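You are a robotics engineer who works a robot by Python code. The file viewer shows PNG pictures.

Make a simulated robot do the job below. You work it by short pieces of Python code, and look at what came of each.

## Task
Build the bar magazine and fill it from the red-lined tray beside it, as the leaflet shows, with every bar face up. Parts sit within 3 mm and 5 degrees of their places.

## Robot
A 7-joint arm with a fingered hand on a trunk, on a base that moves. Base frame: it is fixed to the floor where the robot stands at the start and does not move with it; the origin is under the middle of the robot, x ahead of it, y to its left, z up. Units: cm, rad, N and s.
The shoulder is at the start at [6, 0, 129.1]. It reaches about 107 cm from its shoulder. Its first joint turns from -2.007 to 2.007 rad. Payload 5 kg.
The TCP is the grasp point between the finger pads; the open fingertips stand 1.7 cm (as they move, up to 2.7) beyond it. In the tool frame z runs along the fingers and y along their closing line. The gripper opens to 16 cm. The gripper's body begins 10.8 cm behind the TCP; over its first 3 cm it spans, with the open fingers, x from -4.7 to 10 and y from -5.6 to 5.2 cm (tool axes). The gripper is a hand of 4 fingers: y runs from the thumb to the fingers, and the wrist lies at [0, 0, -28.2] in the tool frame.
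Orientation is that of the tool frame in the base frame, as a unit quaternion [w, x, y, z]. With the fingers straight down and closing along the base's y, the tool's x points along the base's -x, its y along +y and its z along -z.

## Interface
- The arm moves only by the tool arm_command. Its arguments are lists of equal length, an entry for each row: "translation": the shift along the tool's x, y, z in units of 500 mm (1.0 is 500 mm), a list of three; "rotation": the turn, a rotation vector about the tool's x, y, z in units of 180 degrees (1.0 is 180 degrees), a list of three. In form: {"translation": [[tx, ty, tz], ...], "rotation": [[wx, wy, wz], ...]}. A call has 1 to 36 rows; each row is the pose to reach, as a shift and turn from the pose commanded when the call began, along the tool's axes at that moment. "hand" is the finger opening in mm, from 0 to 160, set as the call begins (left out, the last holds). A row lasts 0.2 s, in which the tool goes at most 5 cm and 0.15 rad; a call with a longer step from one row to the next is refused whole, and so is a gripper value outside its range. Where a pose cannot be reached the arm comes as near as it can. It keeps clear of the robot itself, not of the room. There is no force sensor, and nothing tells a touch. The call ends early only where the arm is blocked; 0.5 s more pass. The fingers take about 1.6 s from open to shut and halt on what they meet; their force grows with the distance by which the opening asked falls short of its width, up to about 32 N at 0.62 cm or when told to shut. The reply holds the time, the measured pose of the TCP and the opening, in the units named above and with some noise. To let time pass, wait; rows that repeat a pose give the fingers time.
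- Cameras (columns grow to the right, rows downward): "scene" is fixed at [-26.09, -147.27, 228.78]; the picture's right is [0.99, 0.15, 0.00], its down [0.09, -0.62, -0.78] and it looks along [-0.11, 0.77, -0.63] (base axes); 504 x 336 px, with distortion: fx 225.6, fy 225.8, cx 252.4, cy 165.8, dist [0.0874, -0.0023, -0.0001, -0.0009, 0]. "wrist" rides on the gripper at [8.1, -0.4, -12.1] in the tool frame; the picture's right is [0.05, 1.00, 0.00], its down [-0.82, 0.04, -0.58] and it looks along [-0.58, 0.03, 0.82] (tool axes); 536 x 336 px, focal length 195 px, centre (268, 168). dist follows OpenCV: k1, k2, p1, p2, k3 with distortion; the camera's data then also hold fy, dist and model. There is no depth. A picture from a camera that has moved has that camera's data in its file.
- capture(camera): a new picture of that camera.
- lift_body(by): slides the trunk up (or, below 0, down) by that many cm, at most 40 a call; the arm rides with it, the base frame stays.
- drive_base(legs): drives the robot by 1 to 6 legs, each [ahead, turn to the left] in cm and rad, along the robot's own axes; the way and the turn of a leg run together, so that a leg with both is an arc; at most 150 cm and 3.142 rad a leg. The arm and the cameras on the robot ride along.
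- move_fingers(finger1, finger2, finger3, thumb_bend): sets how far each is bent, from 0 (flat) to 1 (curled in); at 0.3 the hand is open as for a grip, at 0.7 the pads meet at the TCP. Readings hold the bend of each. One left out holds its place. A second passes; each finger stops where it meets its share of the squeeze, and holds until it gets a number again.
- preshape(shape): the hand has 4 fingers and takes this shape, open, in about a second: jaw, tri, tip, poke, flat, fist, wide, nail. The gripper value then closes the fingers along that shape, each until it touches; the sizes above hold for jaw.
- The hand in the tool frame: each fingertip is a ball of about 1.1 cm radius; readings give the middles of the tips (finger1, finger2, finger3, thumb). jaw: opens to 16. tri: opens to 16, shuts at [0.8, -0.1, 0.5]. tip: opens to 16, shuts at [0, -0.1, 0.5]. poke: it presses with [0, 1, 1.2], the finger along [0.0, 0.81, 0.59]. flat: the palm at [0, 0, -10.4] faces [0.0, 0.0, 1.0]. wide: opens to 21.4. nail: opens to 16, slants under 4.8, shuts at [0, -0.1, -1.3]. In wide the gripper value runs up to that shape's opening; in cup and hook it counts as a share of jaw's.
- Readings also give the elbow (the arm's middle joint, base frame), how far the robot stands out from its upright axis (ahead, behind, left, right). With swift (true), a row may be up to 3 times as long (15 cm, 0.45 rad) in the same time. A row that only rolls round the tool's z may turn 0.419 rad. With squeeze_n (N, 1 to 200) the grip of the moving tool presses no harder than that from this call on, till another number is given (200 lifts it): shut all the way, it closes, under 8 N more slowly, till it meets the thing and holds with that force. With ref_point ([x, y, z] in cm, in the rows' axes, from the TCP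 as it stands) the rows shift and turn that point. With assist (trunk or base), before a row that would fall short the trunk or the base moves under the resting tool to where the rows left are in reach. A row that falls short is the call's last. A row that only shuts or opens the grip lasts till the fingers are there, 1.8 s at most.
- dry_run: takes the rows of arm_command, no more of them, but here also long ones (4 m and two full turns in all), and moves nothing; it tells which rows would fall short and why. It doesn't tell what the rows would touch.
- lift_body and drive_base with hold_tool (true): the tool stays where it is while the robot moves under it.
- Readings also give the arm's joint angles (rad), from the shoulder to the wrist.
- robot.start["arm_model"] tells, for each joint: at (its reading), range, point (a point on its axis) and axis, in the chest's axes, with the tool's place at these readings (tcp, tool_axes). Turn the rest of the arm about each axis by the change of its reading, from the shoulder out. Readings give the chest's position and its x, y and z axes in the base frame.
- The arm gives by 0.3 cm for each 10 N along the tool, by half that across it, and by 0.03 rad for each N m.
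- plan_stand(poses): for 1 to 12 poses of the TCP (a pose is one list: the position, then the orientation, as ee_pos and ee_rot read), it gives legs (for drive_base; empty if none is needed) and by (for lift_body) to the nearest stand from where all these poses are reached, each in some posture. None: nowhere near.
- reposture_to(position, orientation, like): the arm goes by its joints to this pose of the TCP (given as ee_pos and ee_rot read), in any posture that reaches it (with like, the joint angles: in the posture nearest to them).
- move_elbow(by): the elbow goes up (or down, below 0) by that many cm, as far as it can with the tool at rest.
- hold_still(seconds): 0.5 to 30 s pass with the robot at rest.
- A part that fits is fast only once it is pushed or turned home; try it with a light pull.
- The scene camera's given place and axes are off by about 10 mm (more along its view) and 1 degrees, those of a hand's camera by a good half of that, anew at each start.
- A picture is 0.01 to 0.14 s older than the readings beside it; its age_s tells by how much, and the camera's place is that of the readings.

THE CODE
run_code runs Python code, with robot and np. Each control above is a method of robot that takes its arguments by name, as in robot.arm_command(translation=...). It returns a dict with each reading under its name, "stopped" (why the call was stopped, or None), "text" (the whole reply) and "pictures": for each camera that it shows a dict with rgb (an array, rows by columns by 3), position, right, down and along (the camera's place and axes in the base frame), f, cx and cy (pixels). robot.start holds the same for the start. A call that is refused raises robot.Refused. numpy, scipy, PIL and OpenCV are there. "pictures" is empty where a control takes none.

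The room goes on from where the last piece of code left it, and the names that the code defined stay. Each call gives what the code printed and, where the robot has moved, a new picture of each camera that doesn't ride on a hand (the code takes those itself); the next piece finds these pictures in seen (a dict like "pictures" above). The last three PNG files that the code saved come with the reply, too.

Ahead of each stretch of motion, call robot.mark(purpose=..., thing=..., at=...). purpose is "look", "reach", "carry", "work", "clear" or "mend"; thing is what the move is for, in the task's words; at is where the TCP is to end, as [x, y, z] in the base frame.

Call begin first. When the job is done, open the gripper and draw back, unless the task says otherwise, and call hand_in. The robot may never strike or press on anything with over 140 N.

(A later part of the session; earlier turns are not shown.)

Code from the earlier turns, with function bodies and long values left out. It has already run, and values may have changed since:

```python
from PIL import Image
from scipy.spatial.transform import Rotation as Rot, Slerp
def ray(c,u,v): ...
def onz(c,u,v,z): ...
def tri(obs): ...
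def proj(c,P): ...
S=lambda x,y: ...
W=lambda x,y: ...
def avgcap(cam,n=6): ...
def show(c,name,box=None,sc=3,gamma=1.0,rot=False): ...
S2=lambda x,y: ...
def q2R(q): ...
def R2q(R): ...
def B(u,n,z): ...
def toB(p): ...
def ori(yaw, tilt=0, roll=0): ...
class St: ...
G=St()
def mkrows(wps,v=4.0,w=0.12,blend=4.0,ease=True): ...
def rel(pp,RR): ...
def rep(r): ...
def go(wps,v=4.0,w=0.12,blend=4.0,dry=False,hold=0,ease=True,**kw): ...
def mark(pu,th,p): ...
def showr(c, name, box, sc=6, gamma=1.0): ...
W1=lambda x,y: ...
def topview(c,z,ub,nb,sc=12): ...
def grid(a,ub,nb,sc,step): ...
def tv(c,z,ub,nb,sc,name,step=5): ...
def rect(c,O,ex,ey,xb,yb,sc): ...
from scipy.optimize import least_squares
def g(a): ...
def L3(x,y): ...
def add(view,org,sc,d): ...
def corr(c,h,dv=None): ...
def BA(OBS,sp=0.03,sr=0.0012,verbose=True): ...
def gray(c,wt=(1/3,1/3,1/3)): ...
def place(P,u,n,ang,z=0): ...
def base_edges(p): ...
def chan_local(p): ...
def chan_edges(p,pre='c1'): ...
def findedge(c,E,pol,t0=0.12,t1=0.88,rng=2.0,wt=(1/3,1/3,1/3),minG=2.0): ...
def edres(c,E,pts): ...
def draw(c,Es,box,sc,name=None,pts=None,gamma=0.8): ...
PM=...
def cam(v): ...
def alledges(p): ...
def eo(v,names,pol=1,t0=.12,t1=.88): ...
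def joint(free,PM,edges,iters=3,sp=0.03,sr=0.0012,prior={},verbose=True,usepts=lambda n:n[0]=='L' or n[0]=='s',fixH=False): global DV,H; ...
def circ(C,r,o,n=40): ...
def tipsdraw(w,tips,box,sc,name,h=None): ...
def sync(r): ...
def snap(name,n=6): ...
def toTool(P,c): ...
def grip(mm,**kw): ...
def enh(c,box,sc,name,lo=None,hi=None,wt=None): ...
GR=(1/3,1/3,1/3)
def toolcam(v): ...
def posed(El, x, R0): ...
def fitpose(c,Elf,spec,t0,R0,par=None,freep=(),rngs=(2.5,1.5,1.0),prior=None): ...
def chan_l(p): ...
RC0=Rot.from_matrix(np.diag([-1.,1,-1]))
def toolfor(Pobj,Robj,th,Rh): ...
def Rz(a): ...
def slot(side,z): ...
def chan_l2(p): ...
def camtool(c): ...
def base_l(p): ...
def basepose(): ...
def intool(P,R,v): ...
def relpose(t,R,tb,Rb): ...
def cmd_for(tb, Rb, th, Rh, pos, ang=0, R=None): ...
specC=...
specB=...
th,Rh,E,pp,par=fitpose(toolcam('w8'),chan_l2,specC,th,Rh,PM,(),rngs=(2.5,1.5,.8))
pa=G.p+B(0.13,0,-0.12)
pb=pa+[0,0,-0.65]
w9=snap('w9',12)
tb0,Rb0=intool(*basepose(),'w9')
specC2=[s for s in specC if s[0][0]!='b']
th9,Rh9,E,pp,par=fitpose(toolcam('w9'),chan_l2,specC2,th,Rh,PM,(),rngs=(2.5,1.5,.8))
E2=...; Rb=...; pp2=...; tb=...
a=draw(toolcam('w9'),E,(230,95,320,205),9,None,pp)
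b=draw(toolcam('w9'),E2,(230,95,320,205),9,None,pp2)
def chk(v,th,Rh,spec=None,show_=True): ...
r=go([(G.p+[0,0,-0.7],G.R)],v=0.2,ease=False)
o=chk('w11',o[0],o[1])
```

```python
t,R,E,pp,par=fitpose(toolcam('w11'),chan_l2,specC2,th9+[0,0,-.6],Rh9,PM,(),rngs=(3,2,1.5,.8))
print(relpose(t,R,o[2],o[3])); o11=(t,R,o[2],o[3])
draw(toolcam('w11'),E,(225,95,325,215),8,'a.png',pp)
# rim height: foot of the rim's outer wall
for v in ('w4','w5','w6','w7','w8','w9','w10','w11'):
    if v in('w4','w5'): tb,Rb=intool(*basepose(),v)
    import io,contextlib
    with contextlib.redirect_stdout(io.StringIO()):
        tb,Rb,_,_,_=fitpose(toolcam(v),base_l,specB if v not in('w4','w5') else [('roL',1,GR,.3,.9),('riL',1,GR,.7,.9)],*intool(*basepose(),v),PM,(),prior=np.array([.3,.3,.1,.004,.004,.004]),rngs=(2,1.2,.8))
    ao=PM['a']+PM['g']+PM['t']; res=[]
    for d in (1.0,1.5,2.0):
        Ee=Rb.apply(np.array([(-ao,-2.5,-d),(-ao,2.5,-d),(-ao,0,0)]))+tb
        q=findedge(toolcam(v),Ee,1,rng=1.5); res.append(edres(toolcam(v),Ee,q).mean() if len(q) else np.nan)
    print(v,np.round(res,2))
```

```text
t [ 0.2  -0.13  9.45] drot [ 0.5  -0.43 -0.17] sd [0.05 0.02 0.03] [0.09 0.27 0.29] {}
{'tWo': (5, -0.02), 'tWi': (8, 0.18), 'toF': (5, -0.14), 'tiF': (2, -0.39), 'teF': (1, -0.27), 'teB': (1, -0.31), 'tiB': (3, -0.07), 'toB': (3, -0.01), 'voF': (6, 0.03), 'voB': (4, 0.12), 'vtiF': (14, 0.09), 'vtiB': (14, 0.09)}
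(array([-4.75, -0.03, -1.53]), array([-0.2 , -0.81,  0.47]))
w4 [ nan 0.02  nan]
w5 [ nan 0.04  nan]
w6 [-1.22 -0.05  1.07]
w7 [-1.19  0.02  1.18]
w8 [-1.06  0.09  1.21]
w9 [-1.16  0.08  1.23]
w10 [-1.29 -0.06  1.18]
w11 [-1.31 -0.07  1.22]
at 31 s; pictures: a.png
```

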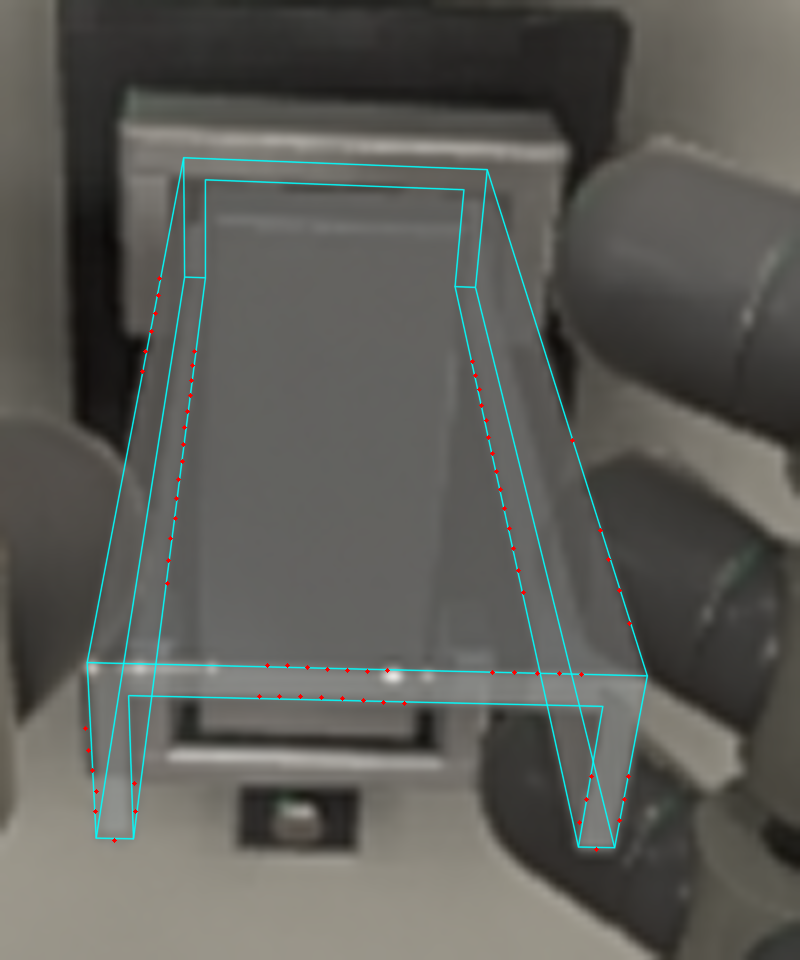

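```python
mark('work','first channel',G.p+[0,0,0.6])
r=go([(G.p+[0,0,0.6],G.R)],v=0.2,ease=False); print(r['fingertips'])
o=chk('w12',o11[0]+[0,0,.25],o11[1])
```

```text
t 32.5 stop None B [49.16 60.76 96.58] err(B) [-0.02 -0.17 -0.01] rot err deg [-0.27 -0.01  0.16] open 3.48 q [0.218, 0.593, -0.314, 2.178, 0.382, 0.513, -1.159] elb [ 35.07  47.66 159.05]
[[3.0, 2.58, 0.56], [-0.03, 3.0, 0.63], [-3.03, 2.74, 0.6], [0.01, -3.06, 0.4]]
cam-derived [49.21 60.92 96.54]
t [ 0.24 -0.09  9.52] drot [-0.21  0.42 -0.08] sd [0.05 0.02 0.02] [0.08 0.27 0.29] {}
{'tWo': (5, -0.03), 'toF': (5, 0.03), 'tiF': (2, -0.21), 'teF': (1, -0.18), 'teB': (1, -0.48), 'tiB': (3, 0.05), 'toB': (3, 0.05), 'voF': (6, 0.03), 'voB': (4, 0.1), 'vtiF': (14, 0.14), 'vtiB': (14, 0.12)}
t [-4.47 -0.07  8.4 ] drot [ 0.01  0.35 -0.06] sd [0.03 0.01 0.05] [0.22 0.28 0.12] {}
{'roLF': (6, -0.11), 'roLB': (2, -0.13), 'reLF': (1, -0.01), 'pB': (6, 0.07), 'pF': (4, 0.11), 'reRB': (1, 0.31), 'riRB': (1, 0.75), 'roRB': (3, 0.11), 'riR': (7, -0.2), 'roR': (9, -0.04), 'roL': (16, 0.02)}
[-4.46  0.02  8.34] channel in base frame (array([-4.74, -0.03, -1.  ]), array([ 0.01, -0.25,  0.69]))
at 32 s; pictures: scene, a.png
```

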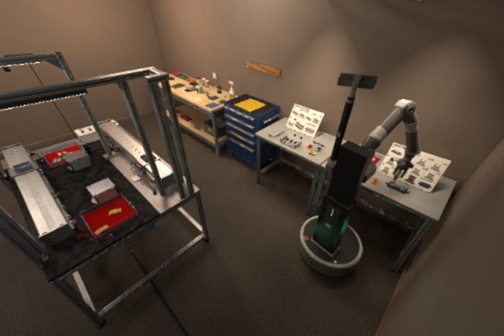

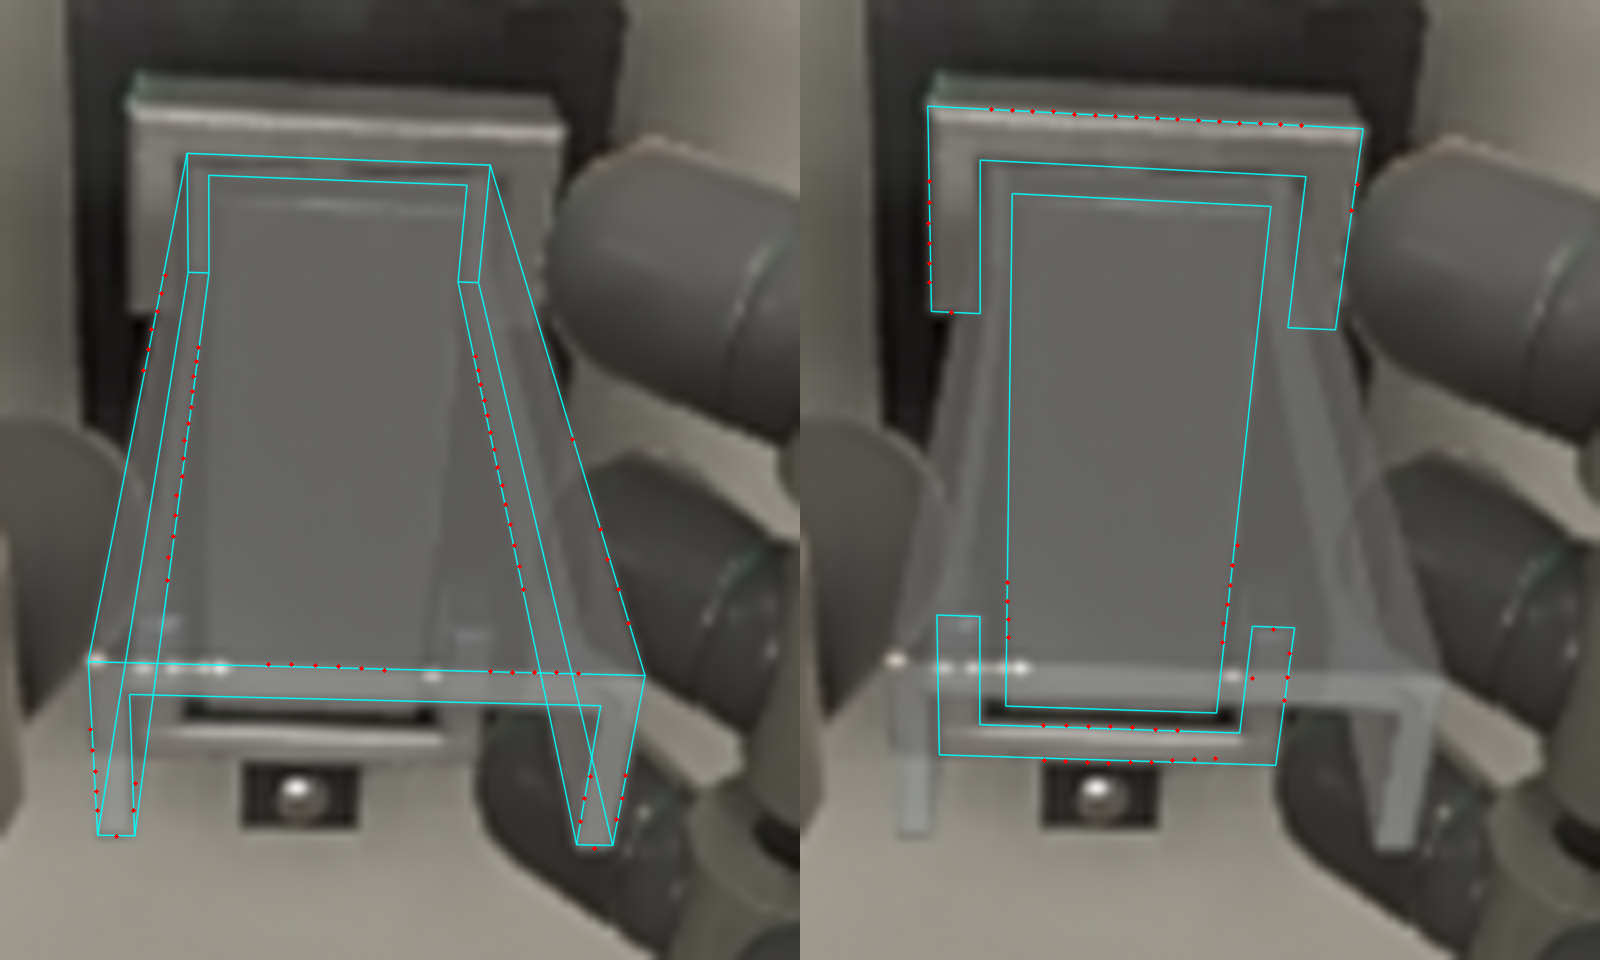

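```python
mark('mend','first channel',G.p+[0,0,-0.55])
r=go([(G.p+[0,0,-0.55],G.R)],v=0.3,ease=False)
r=robot.preshape(shape='tip'); rep(r); print(r['fingertips'],r['bend'],r['shape'])
w=snap('w13',10); show(w,'b.png',None,3)
tb0,Rb0=intool(*basepose(),'w13')
t,R,E,pp,par=fitpose(toolcam('w13'),chan_l2,specC2,o11[0],o11[1],PM,(),rngs=(4,3,2,1.5,.8))
print(relpose(t,R,tb0,Rb0)); draw(toolcam('w13'),E,(225,95,325,215),8,'a.png',pp);
```

```text
t 33.2 stop None B [49.19 60.9  96.08] err(B) [ 0.   -0.03  0.04] rot err deg [-0.27 -0.01  0.16] open 3.45 q [0.223, 0.606, -0.307, 2.175, 0.391, 0.503, -1.159] elb [ 34.88  48.25 158.88]
t 34.1 stop None B [49.16 60.87 96.06] err(B) [-0.03 -0.05  0.02] rot err deg [-0.27 -0.01  0.16] open 15.9 q [0.223, 0.606, -0.305, 2.176, 0.393, 0.501, -1.159] elb [ 34.88  48.25 158.88]
[[3.05, 12.08, -1.06], [0.04, 8.93, 0.55], [-3.02, 11.51, -0.83], [-0.02, -8.98, 0.57]] [0.04, 0.31, 0.1, 0.3] tip
t [ 0.32 -0.19  9.65] drot [ 0.19  1.18 -0.06] sd [0.06 0.02 0.03] [0.09 0.3  0.31] {}
{'tWo': (5, 0.16), 'tWi': (8, 0.11), 'toF': (3, -0.25), 'tiF': (2, -0.19), 'teF': (1, -0.73), 'teB': (1, -0.02), 'tiB': (2, 0.72), 'toB': (3, 0.19), 'voF': (5, -0.06), 'voB': (3, 0.31), 'vtiF': (14, 0.05), 'vtiB': (14, 0.09)}
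(array([-4.82, -0.11, -1.69]), array([-0.4 ,  0.87,  0.77]))
at 34 s; pictures: scene, b.png, a.png
```

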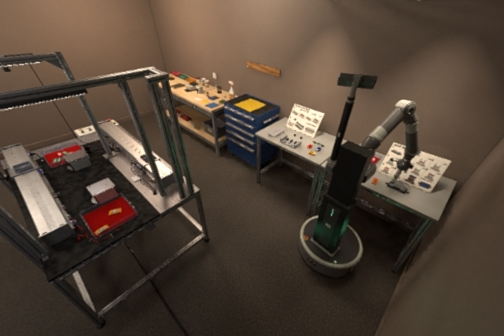

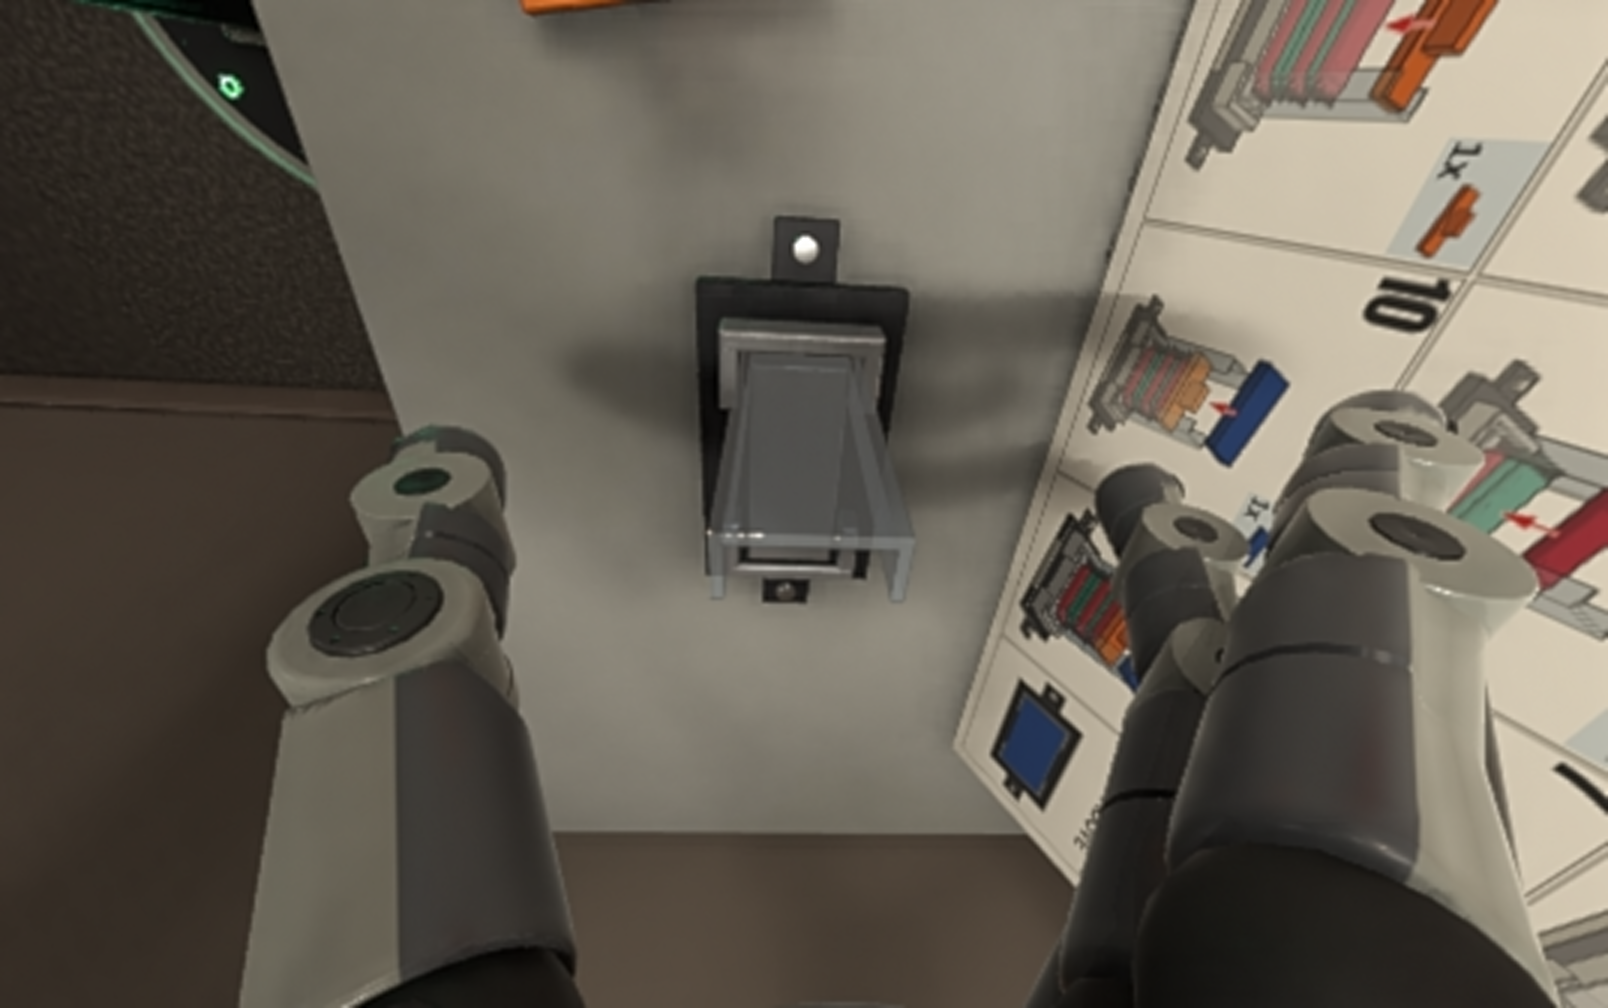

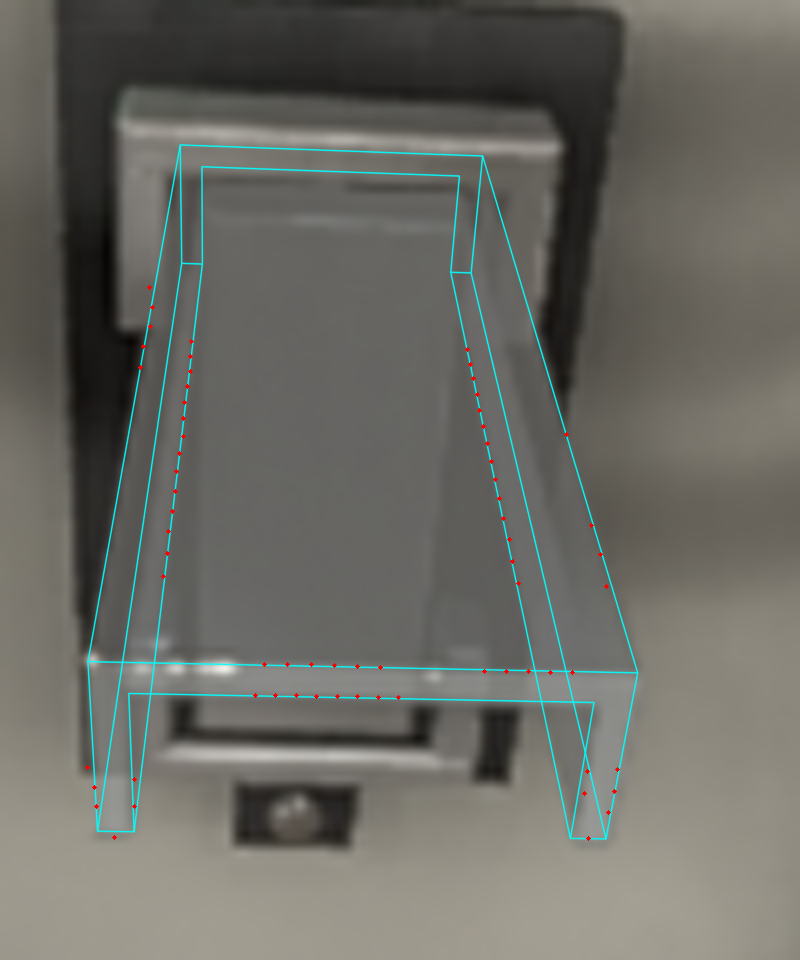

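```python
Pn=G.p+B(0.5,-0.1,0.3)
mark('mend','first channel',Pn)
r=go([(Pn,G.R)],v=0.3,ease=False,hand=0,hold=7); print(r['fingertips'],r['bend'])
o=chk('w14',t+[0.5,0.1,0.3],R)
```

```text
t 36.4 stop None B [49.72 60.86 96.3 ] err(B) [ 0.03  0.03 -0.04] rot err deg [-0.27 -0.01  0.16] open 10.76 q [0.232, 0.604, -0.309, 2.171, 0.384, 0.51, -1.166] elb [ 35.13  47.75 158.68]
[[2.96, 12.2, -1.15], [-0.04, 6.07, 0.61], [-2.97, 12.55, -1.5], [-0.06, -6.96, 0.32]] [0.03, 0.45, 0.01, 0.41]
cam-derived [49.58 60.95 96.35]
t [ 0.79 -0.04  9.77] drot [-0.25 -0.2   0.78] sd [0.06 0.02 0.03] [0.13 0.34 0.43] {}
{'tWo': (6, -0.13), 'tWi': (7, -0.17), 'toF': (1, 0.11), 'tiF': (1, 0.3), 'teF': (1, 0.0), 'tiB': (2, 0.53), 'toB': (3, 0.25), 'voF': (3, 0.11), 'voB': (4, 0.06), 'vtiF': (12, 0.06), 'vtiB': (8, 0.24)}
t [-4.   -0.08  8.1 ] drot [0.02 0.4  0.28] sd [0.02 0.01 0.05] [0.22 0.28 0.13] {}
{'roLF': (6, -0.0), 'roLB': (2, -0.11), 'reLF': (1, 0.04), 'pB': (7, -0.03), 'pF': (4, -0.28), 'reRB': (1, -0.01), 'roRB': (3, -0.23), 'riR': (7, -0.15), 'roR': (10, -0.03), 'roL': (16, 0.07)}
[-3.9  -0.08  8.07] channel in base frame (array([-4.83,  0.  , -1.55]), array([-0.13,  0.29,  0.25]))
at 39 s; pictures: scene, a.png
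```

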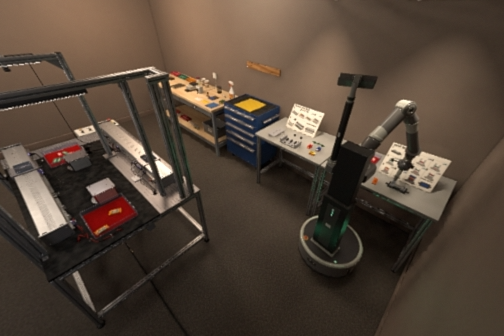

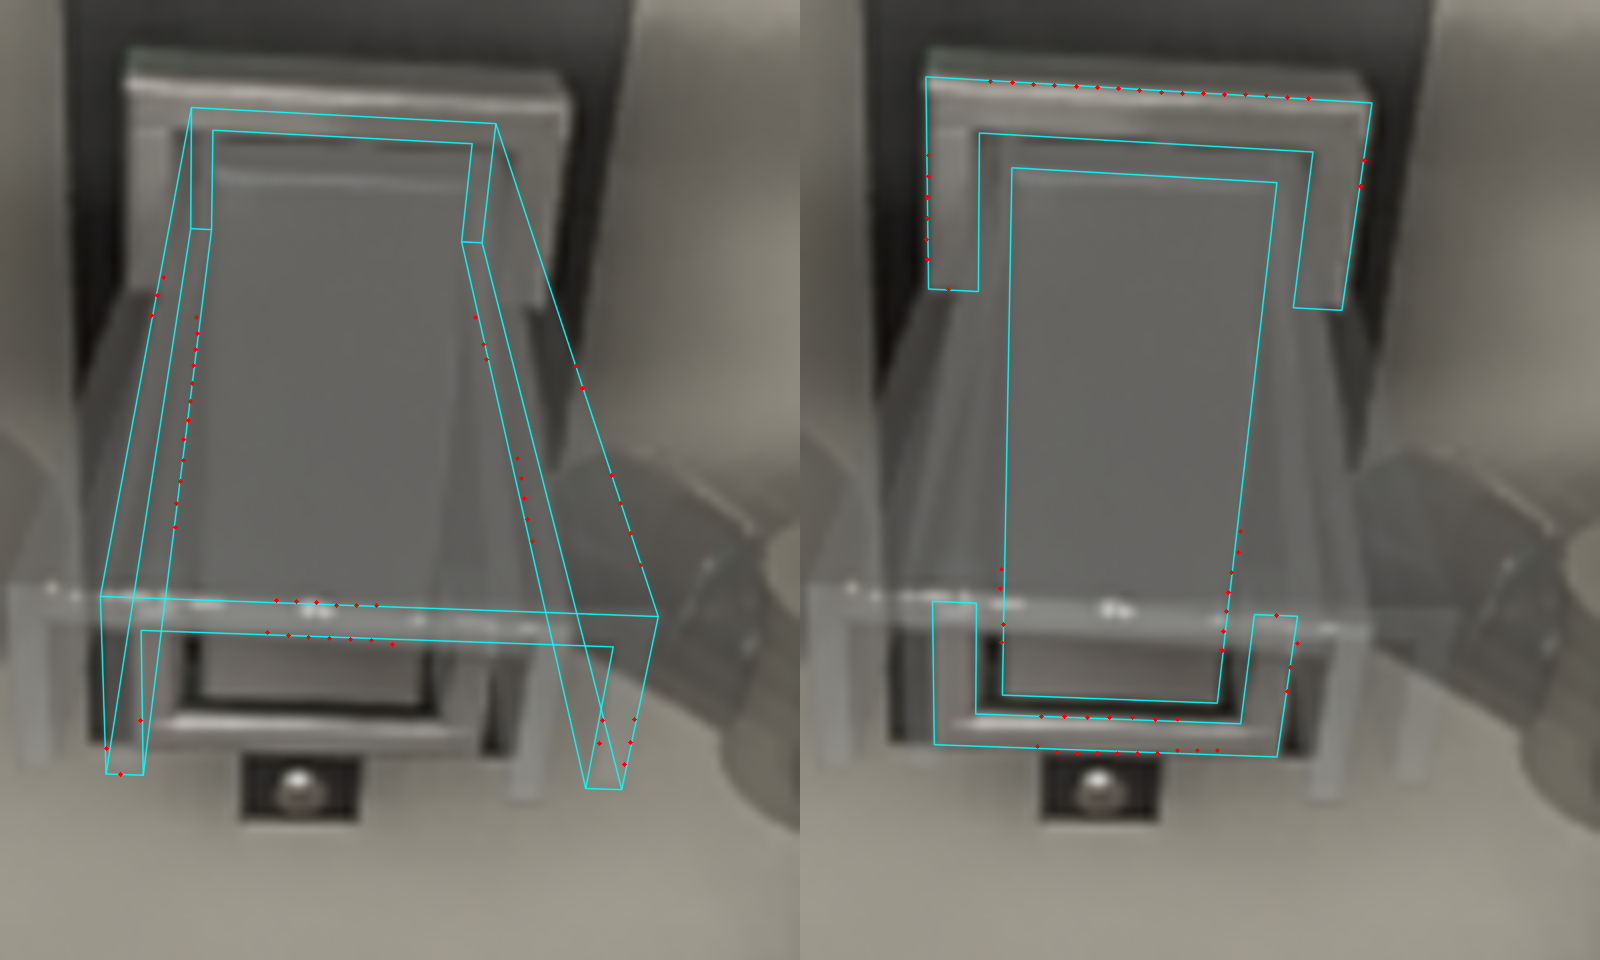

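```python
r=robot.hold_still(seconds=0.5); rep(r); print(r['fingertips'],r['bend'])
w=snap('w14',6); show(w,'a.png',(170,60,400,260),6)
```

```text
t 39.5 stop None B [49.71 60.86 96.29] err(B) [ 0.03  0.04 -0.05] rot err deg [-0.27 -0.01  0.16] open 3.74 q [0.232, 0.604, -0.309, 2.171, 0.384, 0.51, -1.168] elb [ 35.13  47.75 158.68]
[[2.99, 12.05, -1.07], [-0.03, 2.69, 0.62], [-2.97, 12.18, -1.16], [-0.05, -3.47, 0.35]] [0.05, 0.62, 0.04, 0.59]
at 40 s; pictures: scene, a.png
```

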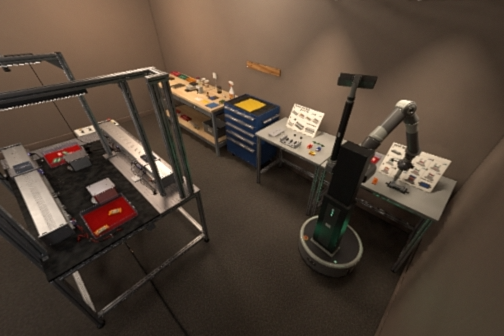

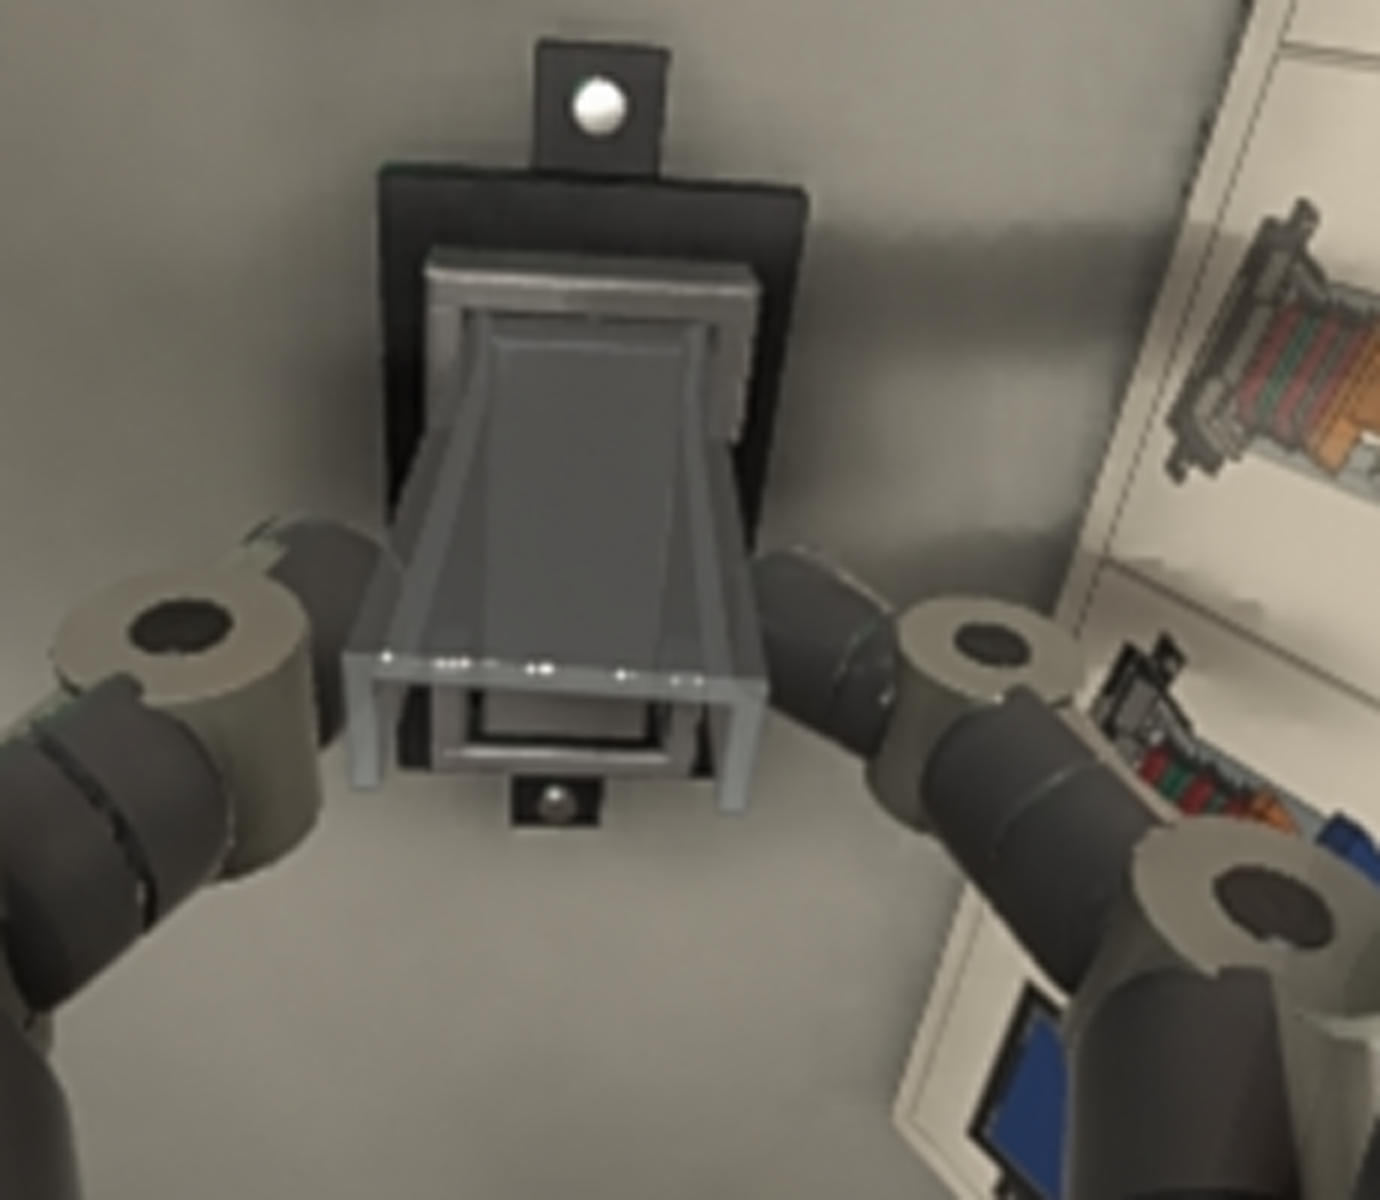

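```python
def pnp_chan(v,corners,uv,x0):
    c=toolcam(v); P3=np.array(corners)*[PM['cf'],PM['cw'],PM['ch']]
    s=least_squares(lambda x:np.concatenate([(proj(c,(Rot.from_rotvec(x[3:])*RC0).apply(P3)+x[:3])-uv).ravel(),(x[3:]-x0[3:])*10]),x0)
    return s.x[:3],Rot.from_rotvec(s.x[3:])*RC0
t0,R0_=pnp_chan('w14',[[0,-1,1],[0,1,1],[1,-1,1],[1,1,1]],np.array([[343,652],[768,680],[353,788],[743,810]])/6+[170,60],np.array([.8,0,9.77,0,0,0]))
print(t0,np.degrees((R0_*RC0.inv()).as_rotvec()))
o=chk('w14',t0,R0_)
```

```text
[ 0.9  -0.19  9.64] [-0.96 -0.81  0.75]
cam-derived [49.57 60.93 96.33]
t [ 0.79 -0.    9.61] drot [-0.94 -0.61 -0.77] sd [0.06 0.02 0.03] [0.11 0.3  0.31] {}
{'tWo': (5, 0.15), 'tWi': (8, -0.01), 'toF': (4, -0.19), 'tiF': (2, -0.55), 'teF': (1, -0.43), 'teB': (1, 0.21), 'tiB': (2, 0.24), 'toB': (3, 0.43), 'voF': (4, -0.04), 'voB': (4, -0.06), 'vtiF': (14, 0.01), 'vtiB': (13, 0.0)}
t [-3.99 -0.04  8.05] drot [-0.03  0.57  0.07] sd [0.03 0.01 0.05] [0.23 0.32 0.12] {}
{'roLF': (6, -0.13), 'roLB': (2, -0.19), 'reLF': (1, 0.32), 'pB': (7, 0.05), 'pF': (5, 0.01), 'reRB': (1, 0.3), 'riRB': (2, 0.36), 'roRB': (3, 0.01), 'riR': (7, -0.18), 'roR': (10, 0.02), 'roL': (17, 0.08)}
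[-3.9  -0.08  8.06] channel in base frame (array([-4.81,  0.02, -1.46]), array([ 2.98, -0.16,  0.53]))
at 40 s; pictures: a.png
```

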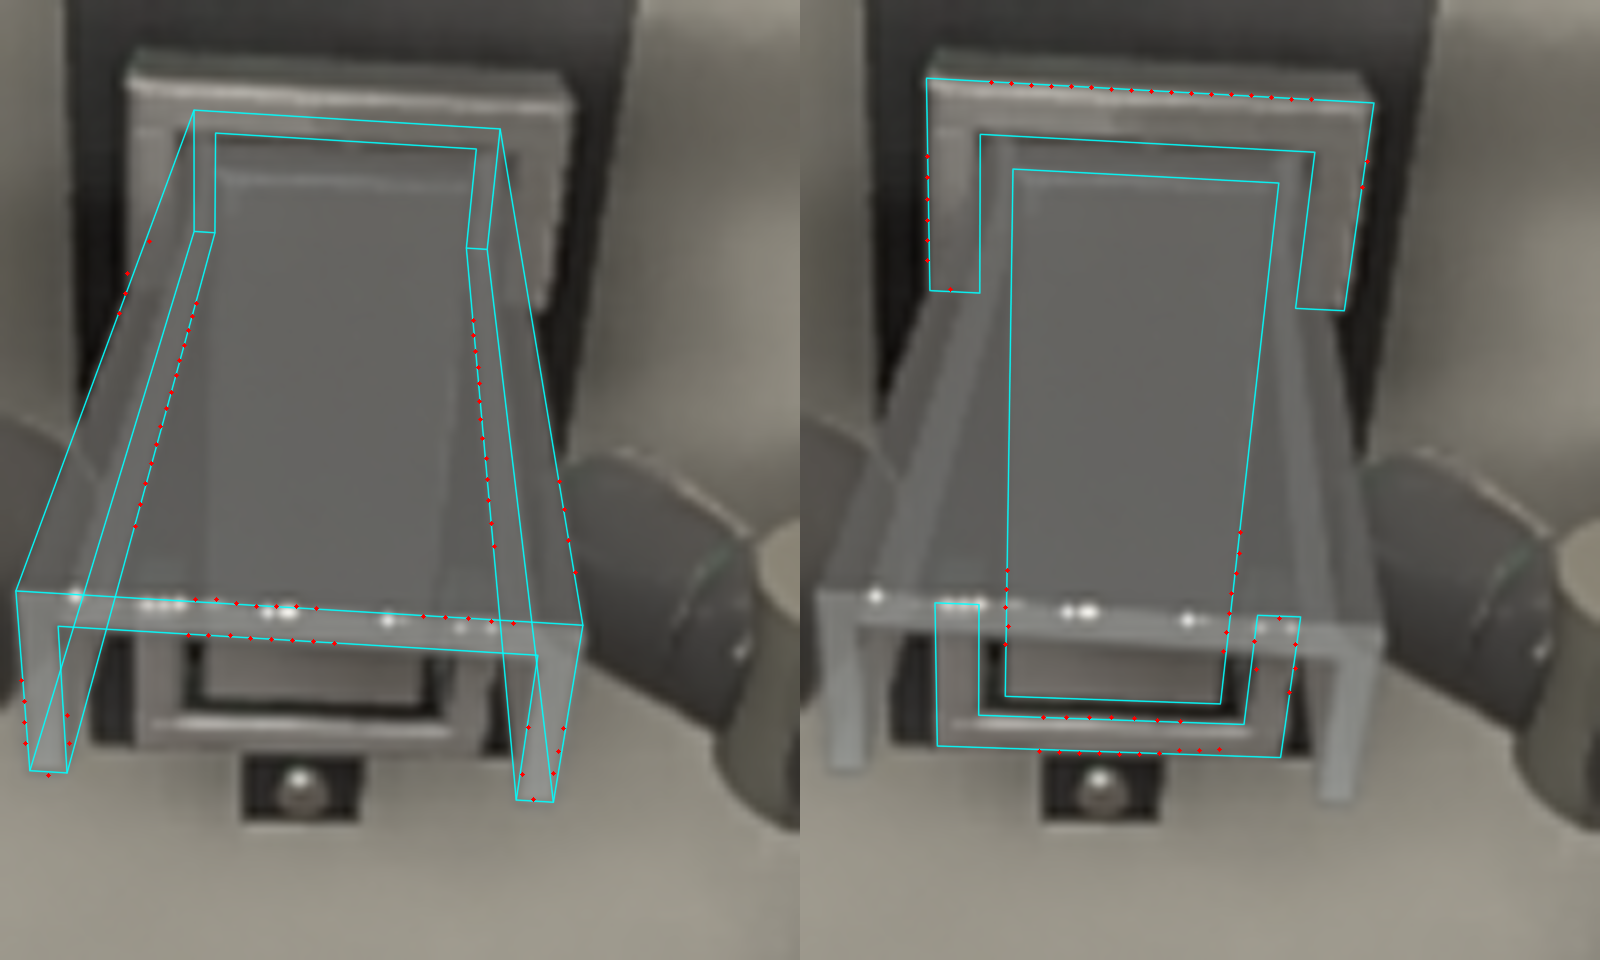

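```python
t,R,tb,Rb=o
Pt,Rt=cmd_for(tb,Rb,t,R,[-4.83,0,-1.5]); print(toB(Pt-G.p))
mark('work','first channel',Pt+[0,0,-.9])
r=go([(Pt,Rt),(Pt+[0,0,-0.9],Rt)],v=0.3,w=0.03,blend=0,ease=False); print(r['fingertips'],r['bend'])
w=snap('w15',6); show(w,'b.png',(170,60,400,260),5)
o=chk('w15',t+[0,0,-.2],R)
```

```text
[ 0.02  0.47 -0.04]
t 41.0 stop None B [49.71 61.32 96.01] err(B) [0.   0.03 0.62] rot err deg [ 0.17 -0.17  0.09] open 3.79 q [0.18, 0.642, -0.351, 2.121, 0.33, 0.578, -1.112] elb [ 34.43  49.43 157.89]
[[3.0, 9.58, 0.39], [-0.03, 2.69, 0.62], [-2.93, 9.5, 0.42], [-0.05, -3.3, 0.36]] [0.26, 0.62, 0.26, 0.59]
cam-derived [49.67 61.34 96.13]
t [ 0.8  -0.03  9.47] drot [0.57 0.15 0.12] sd [0.05 0.02 0.02] [0.1  0.28 0.27] {}
{'tWo': (5, 0.05), 'tWi': (8, 0.11), 'toF': (4, -0.09), 'tiF': (2, -0.46), 'teF': (1, -0.38), 'teB': (1, -0.11), 'tiB': (2, 0.41), 'toB': (3, 0.3), 'voF': (2, -0.05), 'voB': (4, 0.05), 'vtiF': (14, 0.02), 'vtiB': (14, 0.05)}
t [-4.   -0.01  7.79] drot [-0.06  0.17 -0.  ] sd [0.02 0.01 0.04] [0.23 0.22 0.11] {}
{'roLF': (6, -0.06), 'roLB': (2, -0.0), 'reLF': (1, 0.21), 'pB': (5, -0.1), 'pF': (5, -0.1), 'reRB': (1, 0.24), 'roRB': (3, -0.11), 'riR': (8, -0.22), 'roR': (10, -0.07), 'roL': (17, 0.08)}
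[-3.91 -0.15  7.79] channel in base frame (array([-4.85, -0.05, -1.54]), array([-0.17,  0.39, -0.23]))
at 41 s; pictures: scene, b.png, a.png
```

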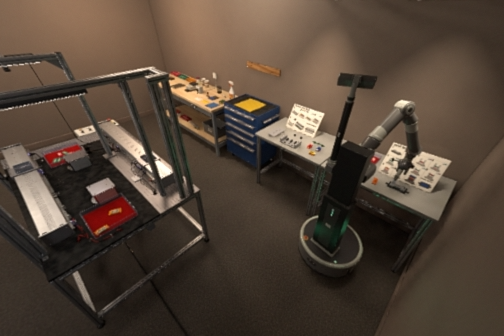

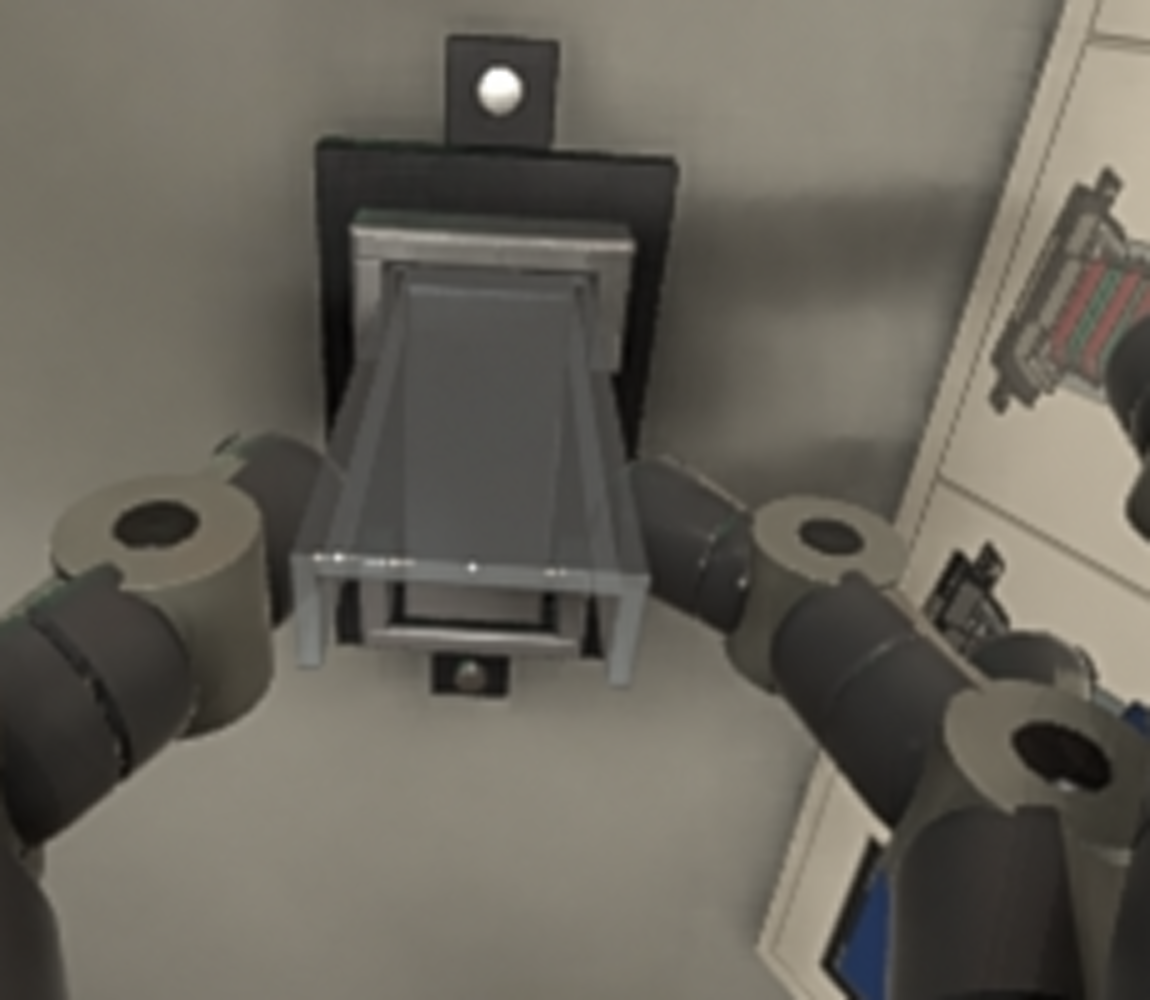

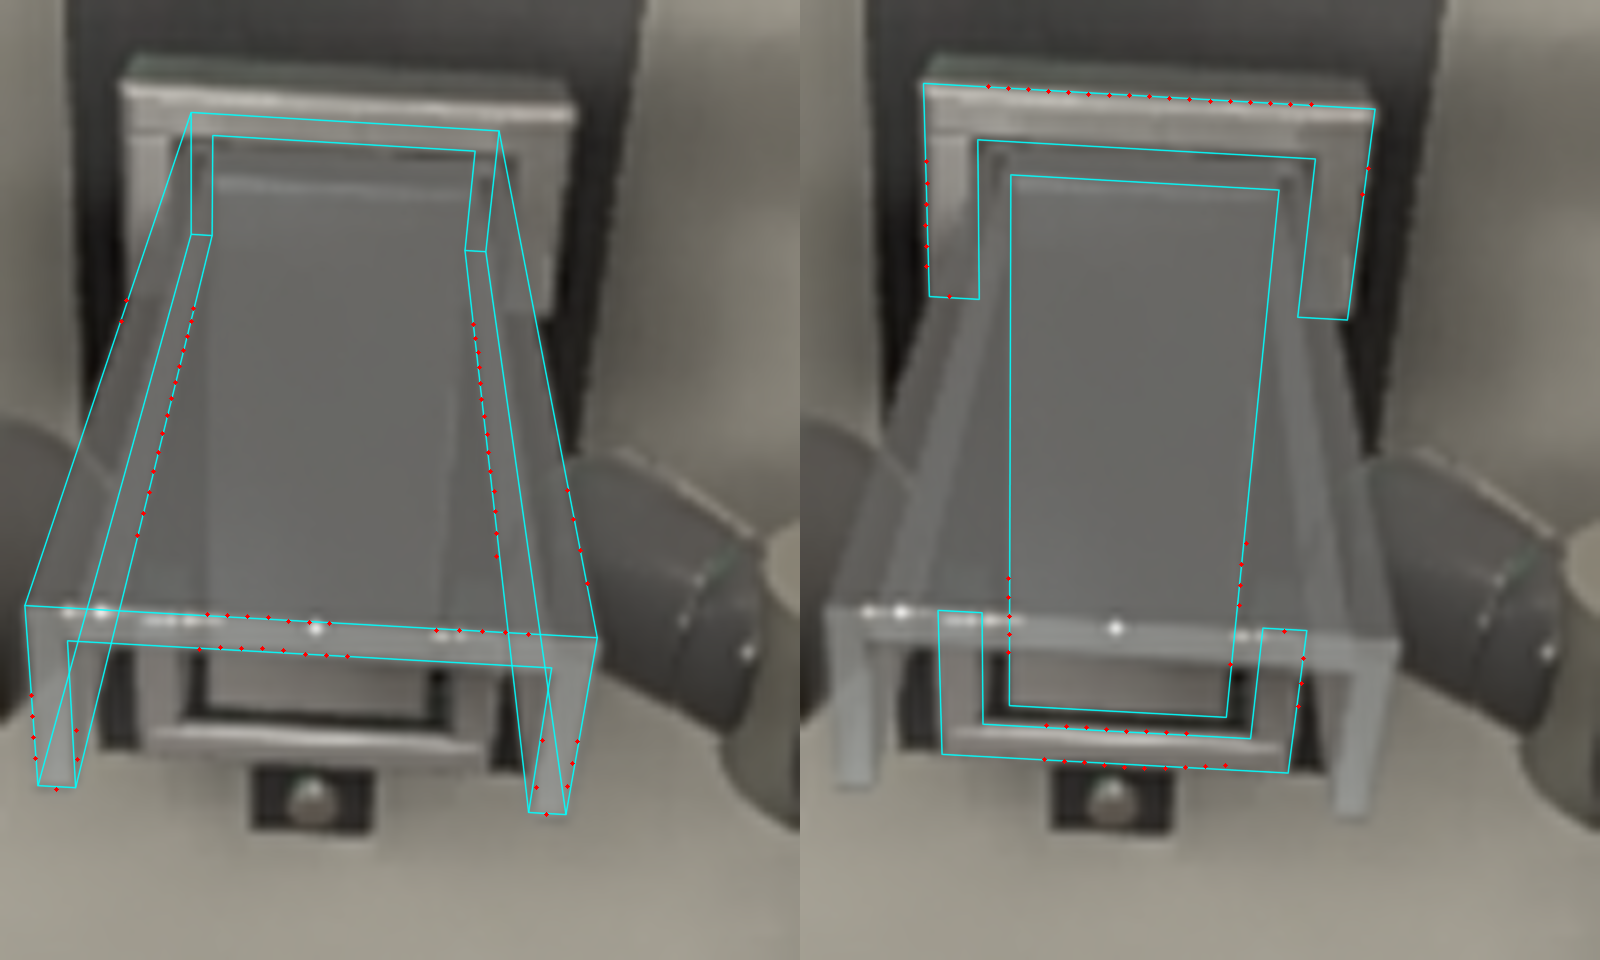

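```python
mark('work','first channel',G.p+[0,0,0.95])
r=go([(G.p+[0,0,0.95],G.R)],v=0.25,ease=False); print(r['fingertips'],r['bend'])
o=chk('w16',o[0],o[1])
```

```text
t 42.1 stop None B [49.78 61.3  96.28] err(B) [ 0.08  0.01 -0.06] rot err deg [-0.08 -0.13  0.12] open 3.78 q [0.161, 0.639, -0.374, 2.122, 0.346, 0.59, -1.131] elb [ 34.1   49.38 157.97]
[[2.95, 9.47, 0.48], [-0.03, 2.69, 0.62], [-3.0, 9.34, 0.47], [-0.05, -3.3, 0.36]] [0.26, 0.62, 0.27, 0.59]
cam-derived [49.79 61.39 96.35]
t [ 0.92 -0.04  9.56] drot [ 0.06  0.7  -0.04] sd [0.06 0.02 0.03] [0.1  0.3  0.29] {}
{'tWo': (5, 0.23), 'tWi': (8, 0.08), 'toF': (4, -0.17), 'tiF': (2, -0.49), 'teF': (1, -0.5), 'teB': (1, 0.02), 'tiB': (3, 0.31), 'toB': (3, 0.27), 'voF': (3, -0.26), 'voB': (4, -0.03), 'vtiF': (14, -0.04), 'vtiB': (14, 0.0)}
t [-3.94 -0.01  8.05] drot [ 0.07  0.53 -0.11] sd [0.03 0.01 0.05] [0.23 0.3  0.12] {}
{'roLF': (6, -0.13), 'roLB': (2, -0.15), 'reLF': (1, -0.04), 'pB': (7, -0.06), 'pF': (5, -0.05), 'reRB': (1, -0.03), 'riRB': (1, 0.32), 'roRB': (3, 0.04), 'riR': (7, -0.12), 'roR': (12, -0.04), 'roL': (17, 0.04)}
[-3.85 -0.09  8.05] channel in base frame (array([-4.89, -0.05, -1.39]), array([-0.36,  0.78, -0.27]))
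at 42 s; pictures: scene, a.png
```

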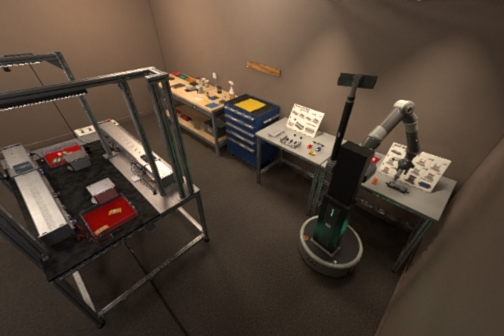

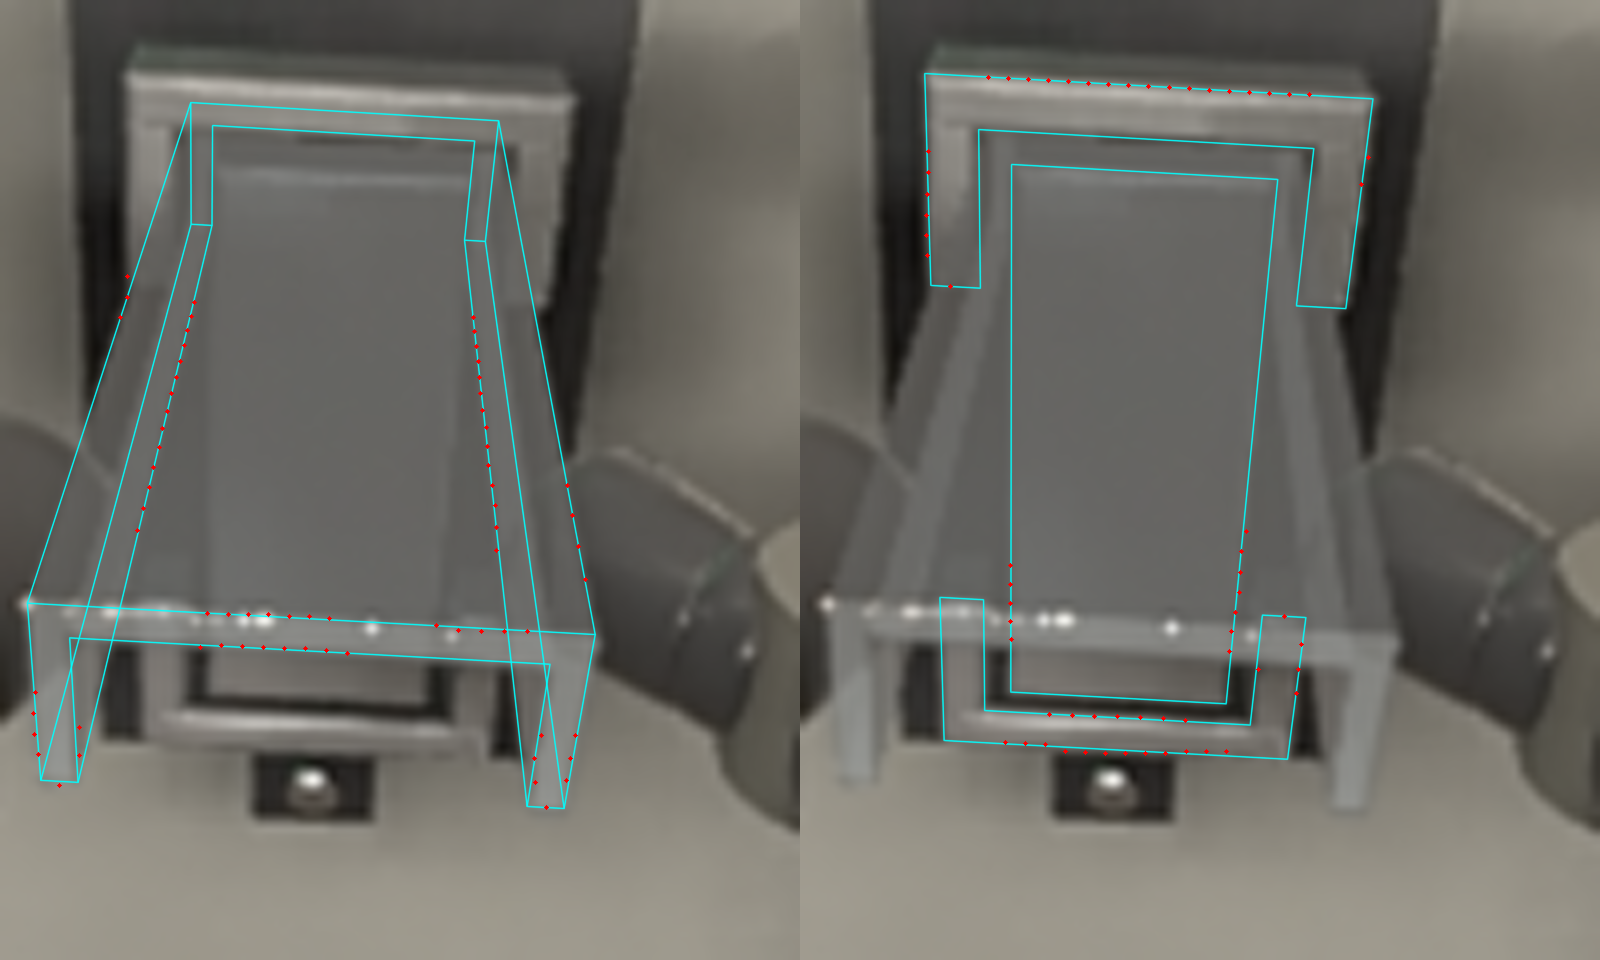

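```python
r=go([(G.p+[0,0,0.3],G.R)],v=0.15,ease=False); print(r['fingertips'],r['bend'])
o=chk('w17',o[0],o[1])
```

```text
t 42.8 stop None B [49.68 61.28 96.47] err(B) [-0.02 -0.02 -0.17] rot err deg [-0.08 -0.13  0.12] open 3.78 q [0.155, 0.63, -0.379, 2.126, 0.34, 0.595, -1.127] elb [ 33.8   49.08 158.08]
[[2.95, 9.47, 0.48], [-0.03, 2.69, 0.62], [-3.0, 9.34, 0.47], [-0.05, -3.3, 0.36]] [0.26, 0.62, 0.27, 0.59]
cam-derived [49.64 61.29 96.69]
t [ 0.76 -0.02  9.56] drot [-0.08 -0.91  0.16] sd [0.05 0.02 0.03] [0.1  0.28 0.28] {}
{'tWo': (5, 0.1), 'tWi': (8, 0.13), 'toF': (4, -0.08), 'tiF': (1, -0.62), 'teF': (1, -0.49), 'teB': (1, -0.0), 'tiB': (3, 0.44), 'toB': (3, 0.34), 'voF': (3, -0.02), 'voB': (4, 0.05), 'vtiF': (14, 0.01), 'vtiB': (13, 0.04)}
t [-4.02  0.01  8.39] drot [ 0.04  0.39 -0.27] sd [0.03 0.01 0.05] [0.22 0.3  0.12] {}
{'roLF': (6, -0.11), 'roLB': (2, -0.12), 'reLF': (1, 0.21), 'pB': (5, 0.03), 'pF': (5, 0.05), 'reRB': (1, -0.1), 'riRB': (2, 0.22), 'roRB': (3, 0.03), 'riR': (7, -0.1), 'roR': (11, -0.07), 'roL': (16, 0.09)}
[-3.96 -0.06  8.24] channel in base frame (array([-4.81, -0.03, -1.04]), array([-0.32, -0.  , -0.57]))
at 43 s; pictures: scene, a.png
```

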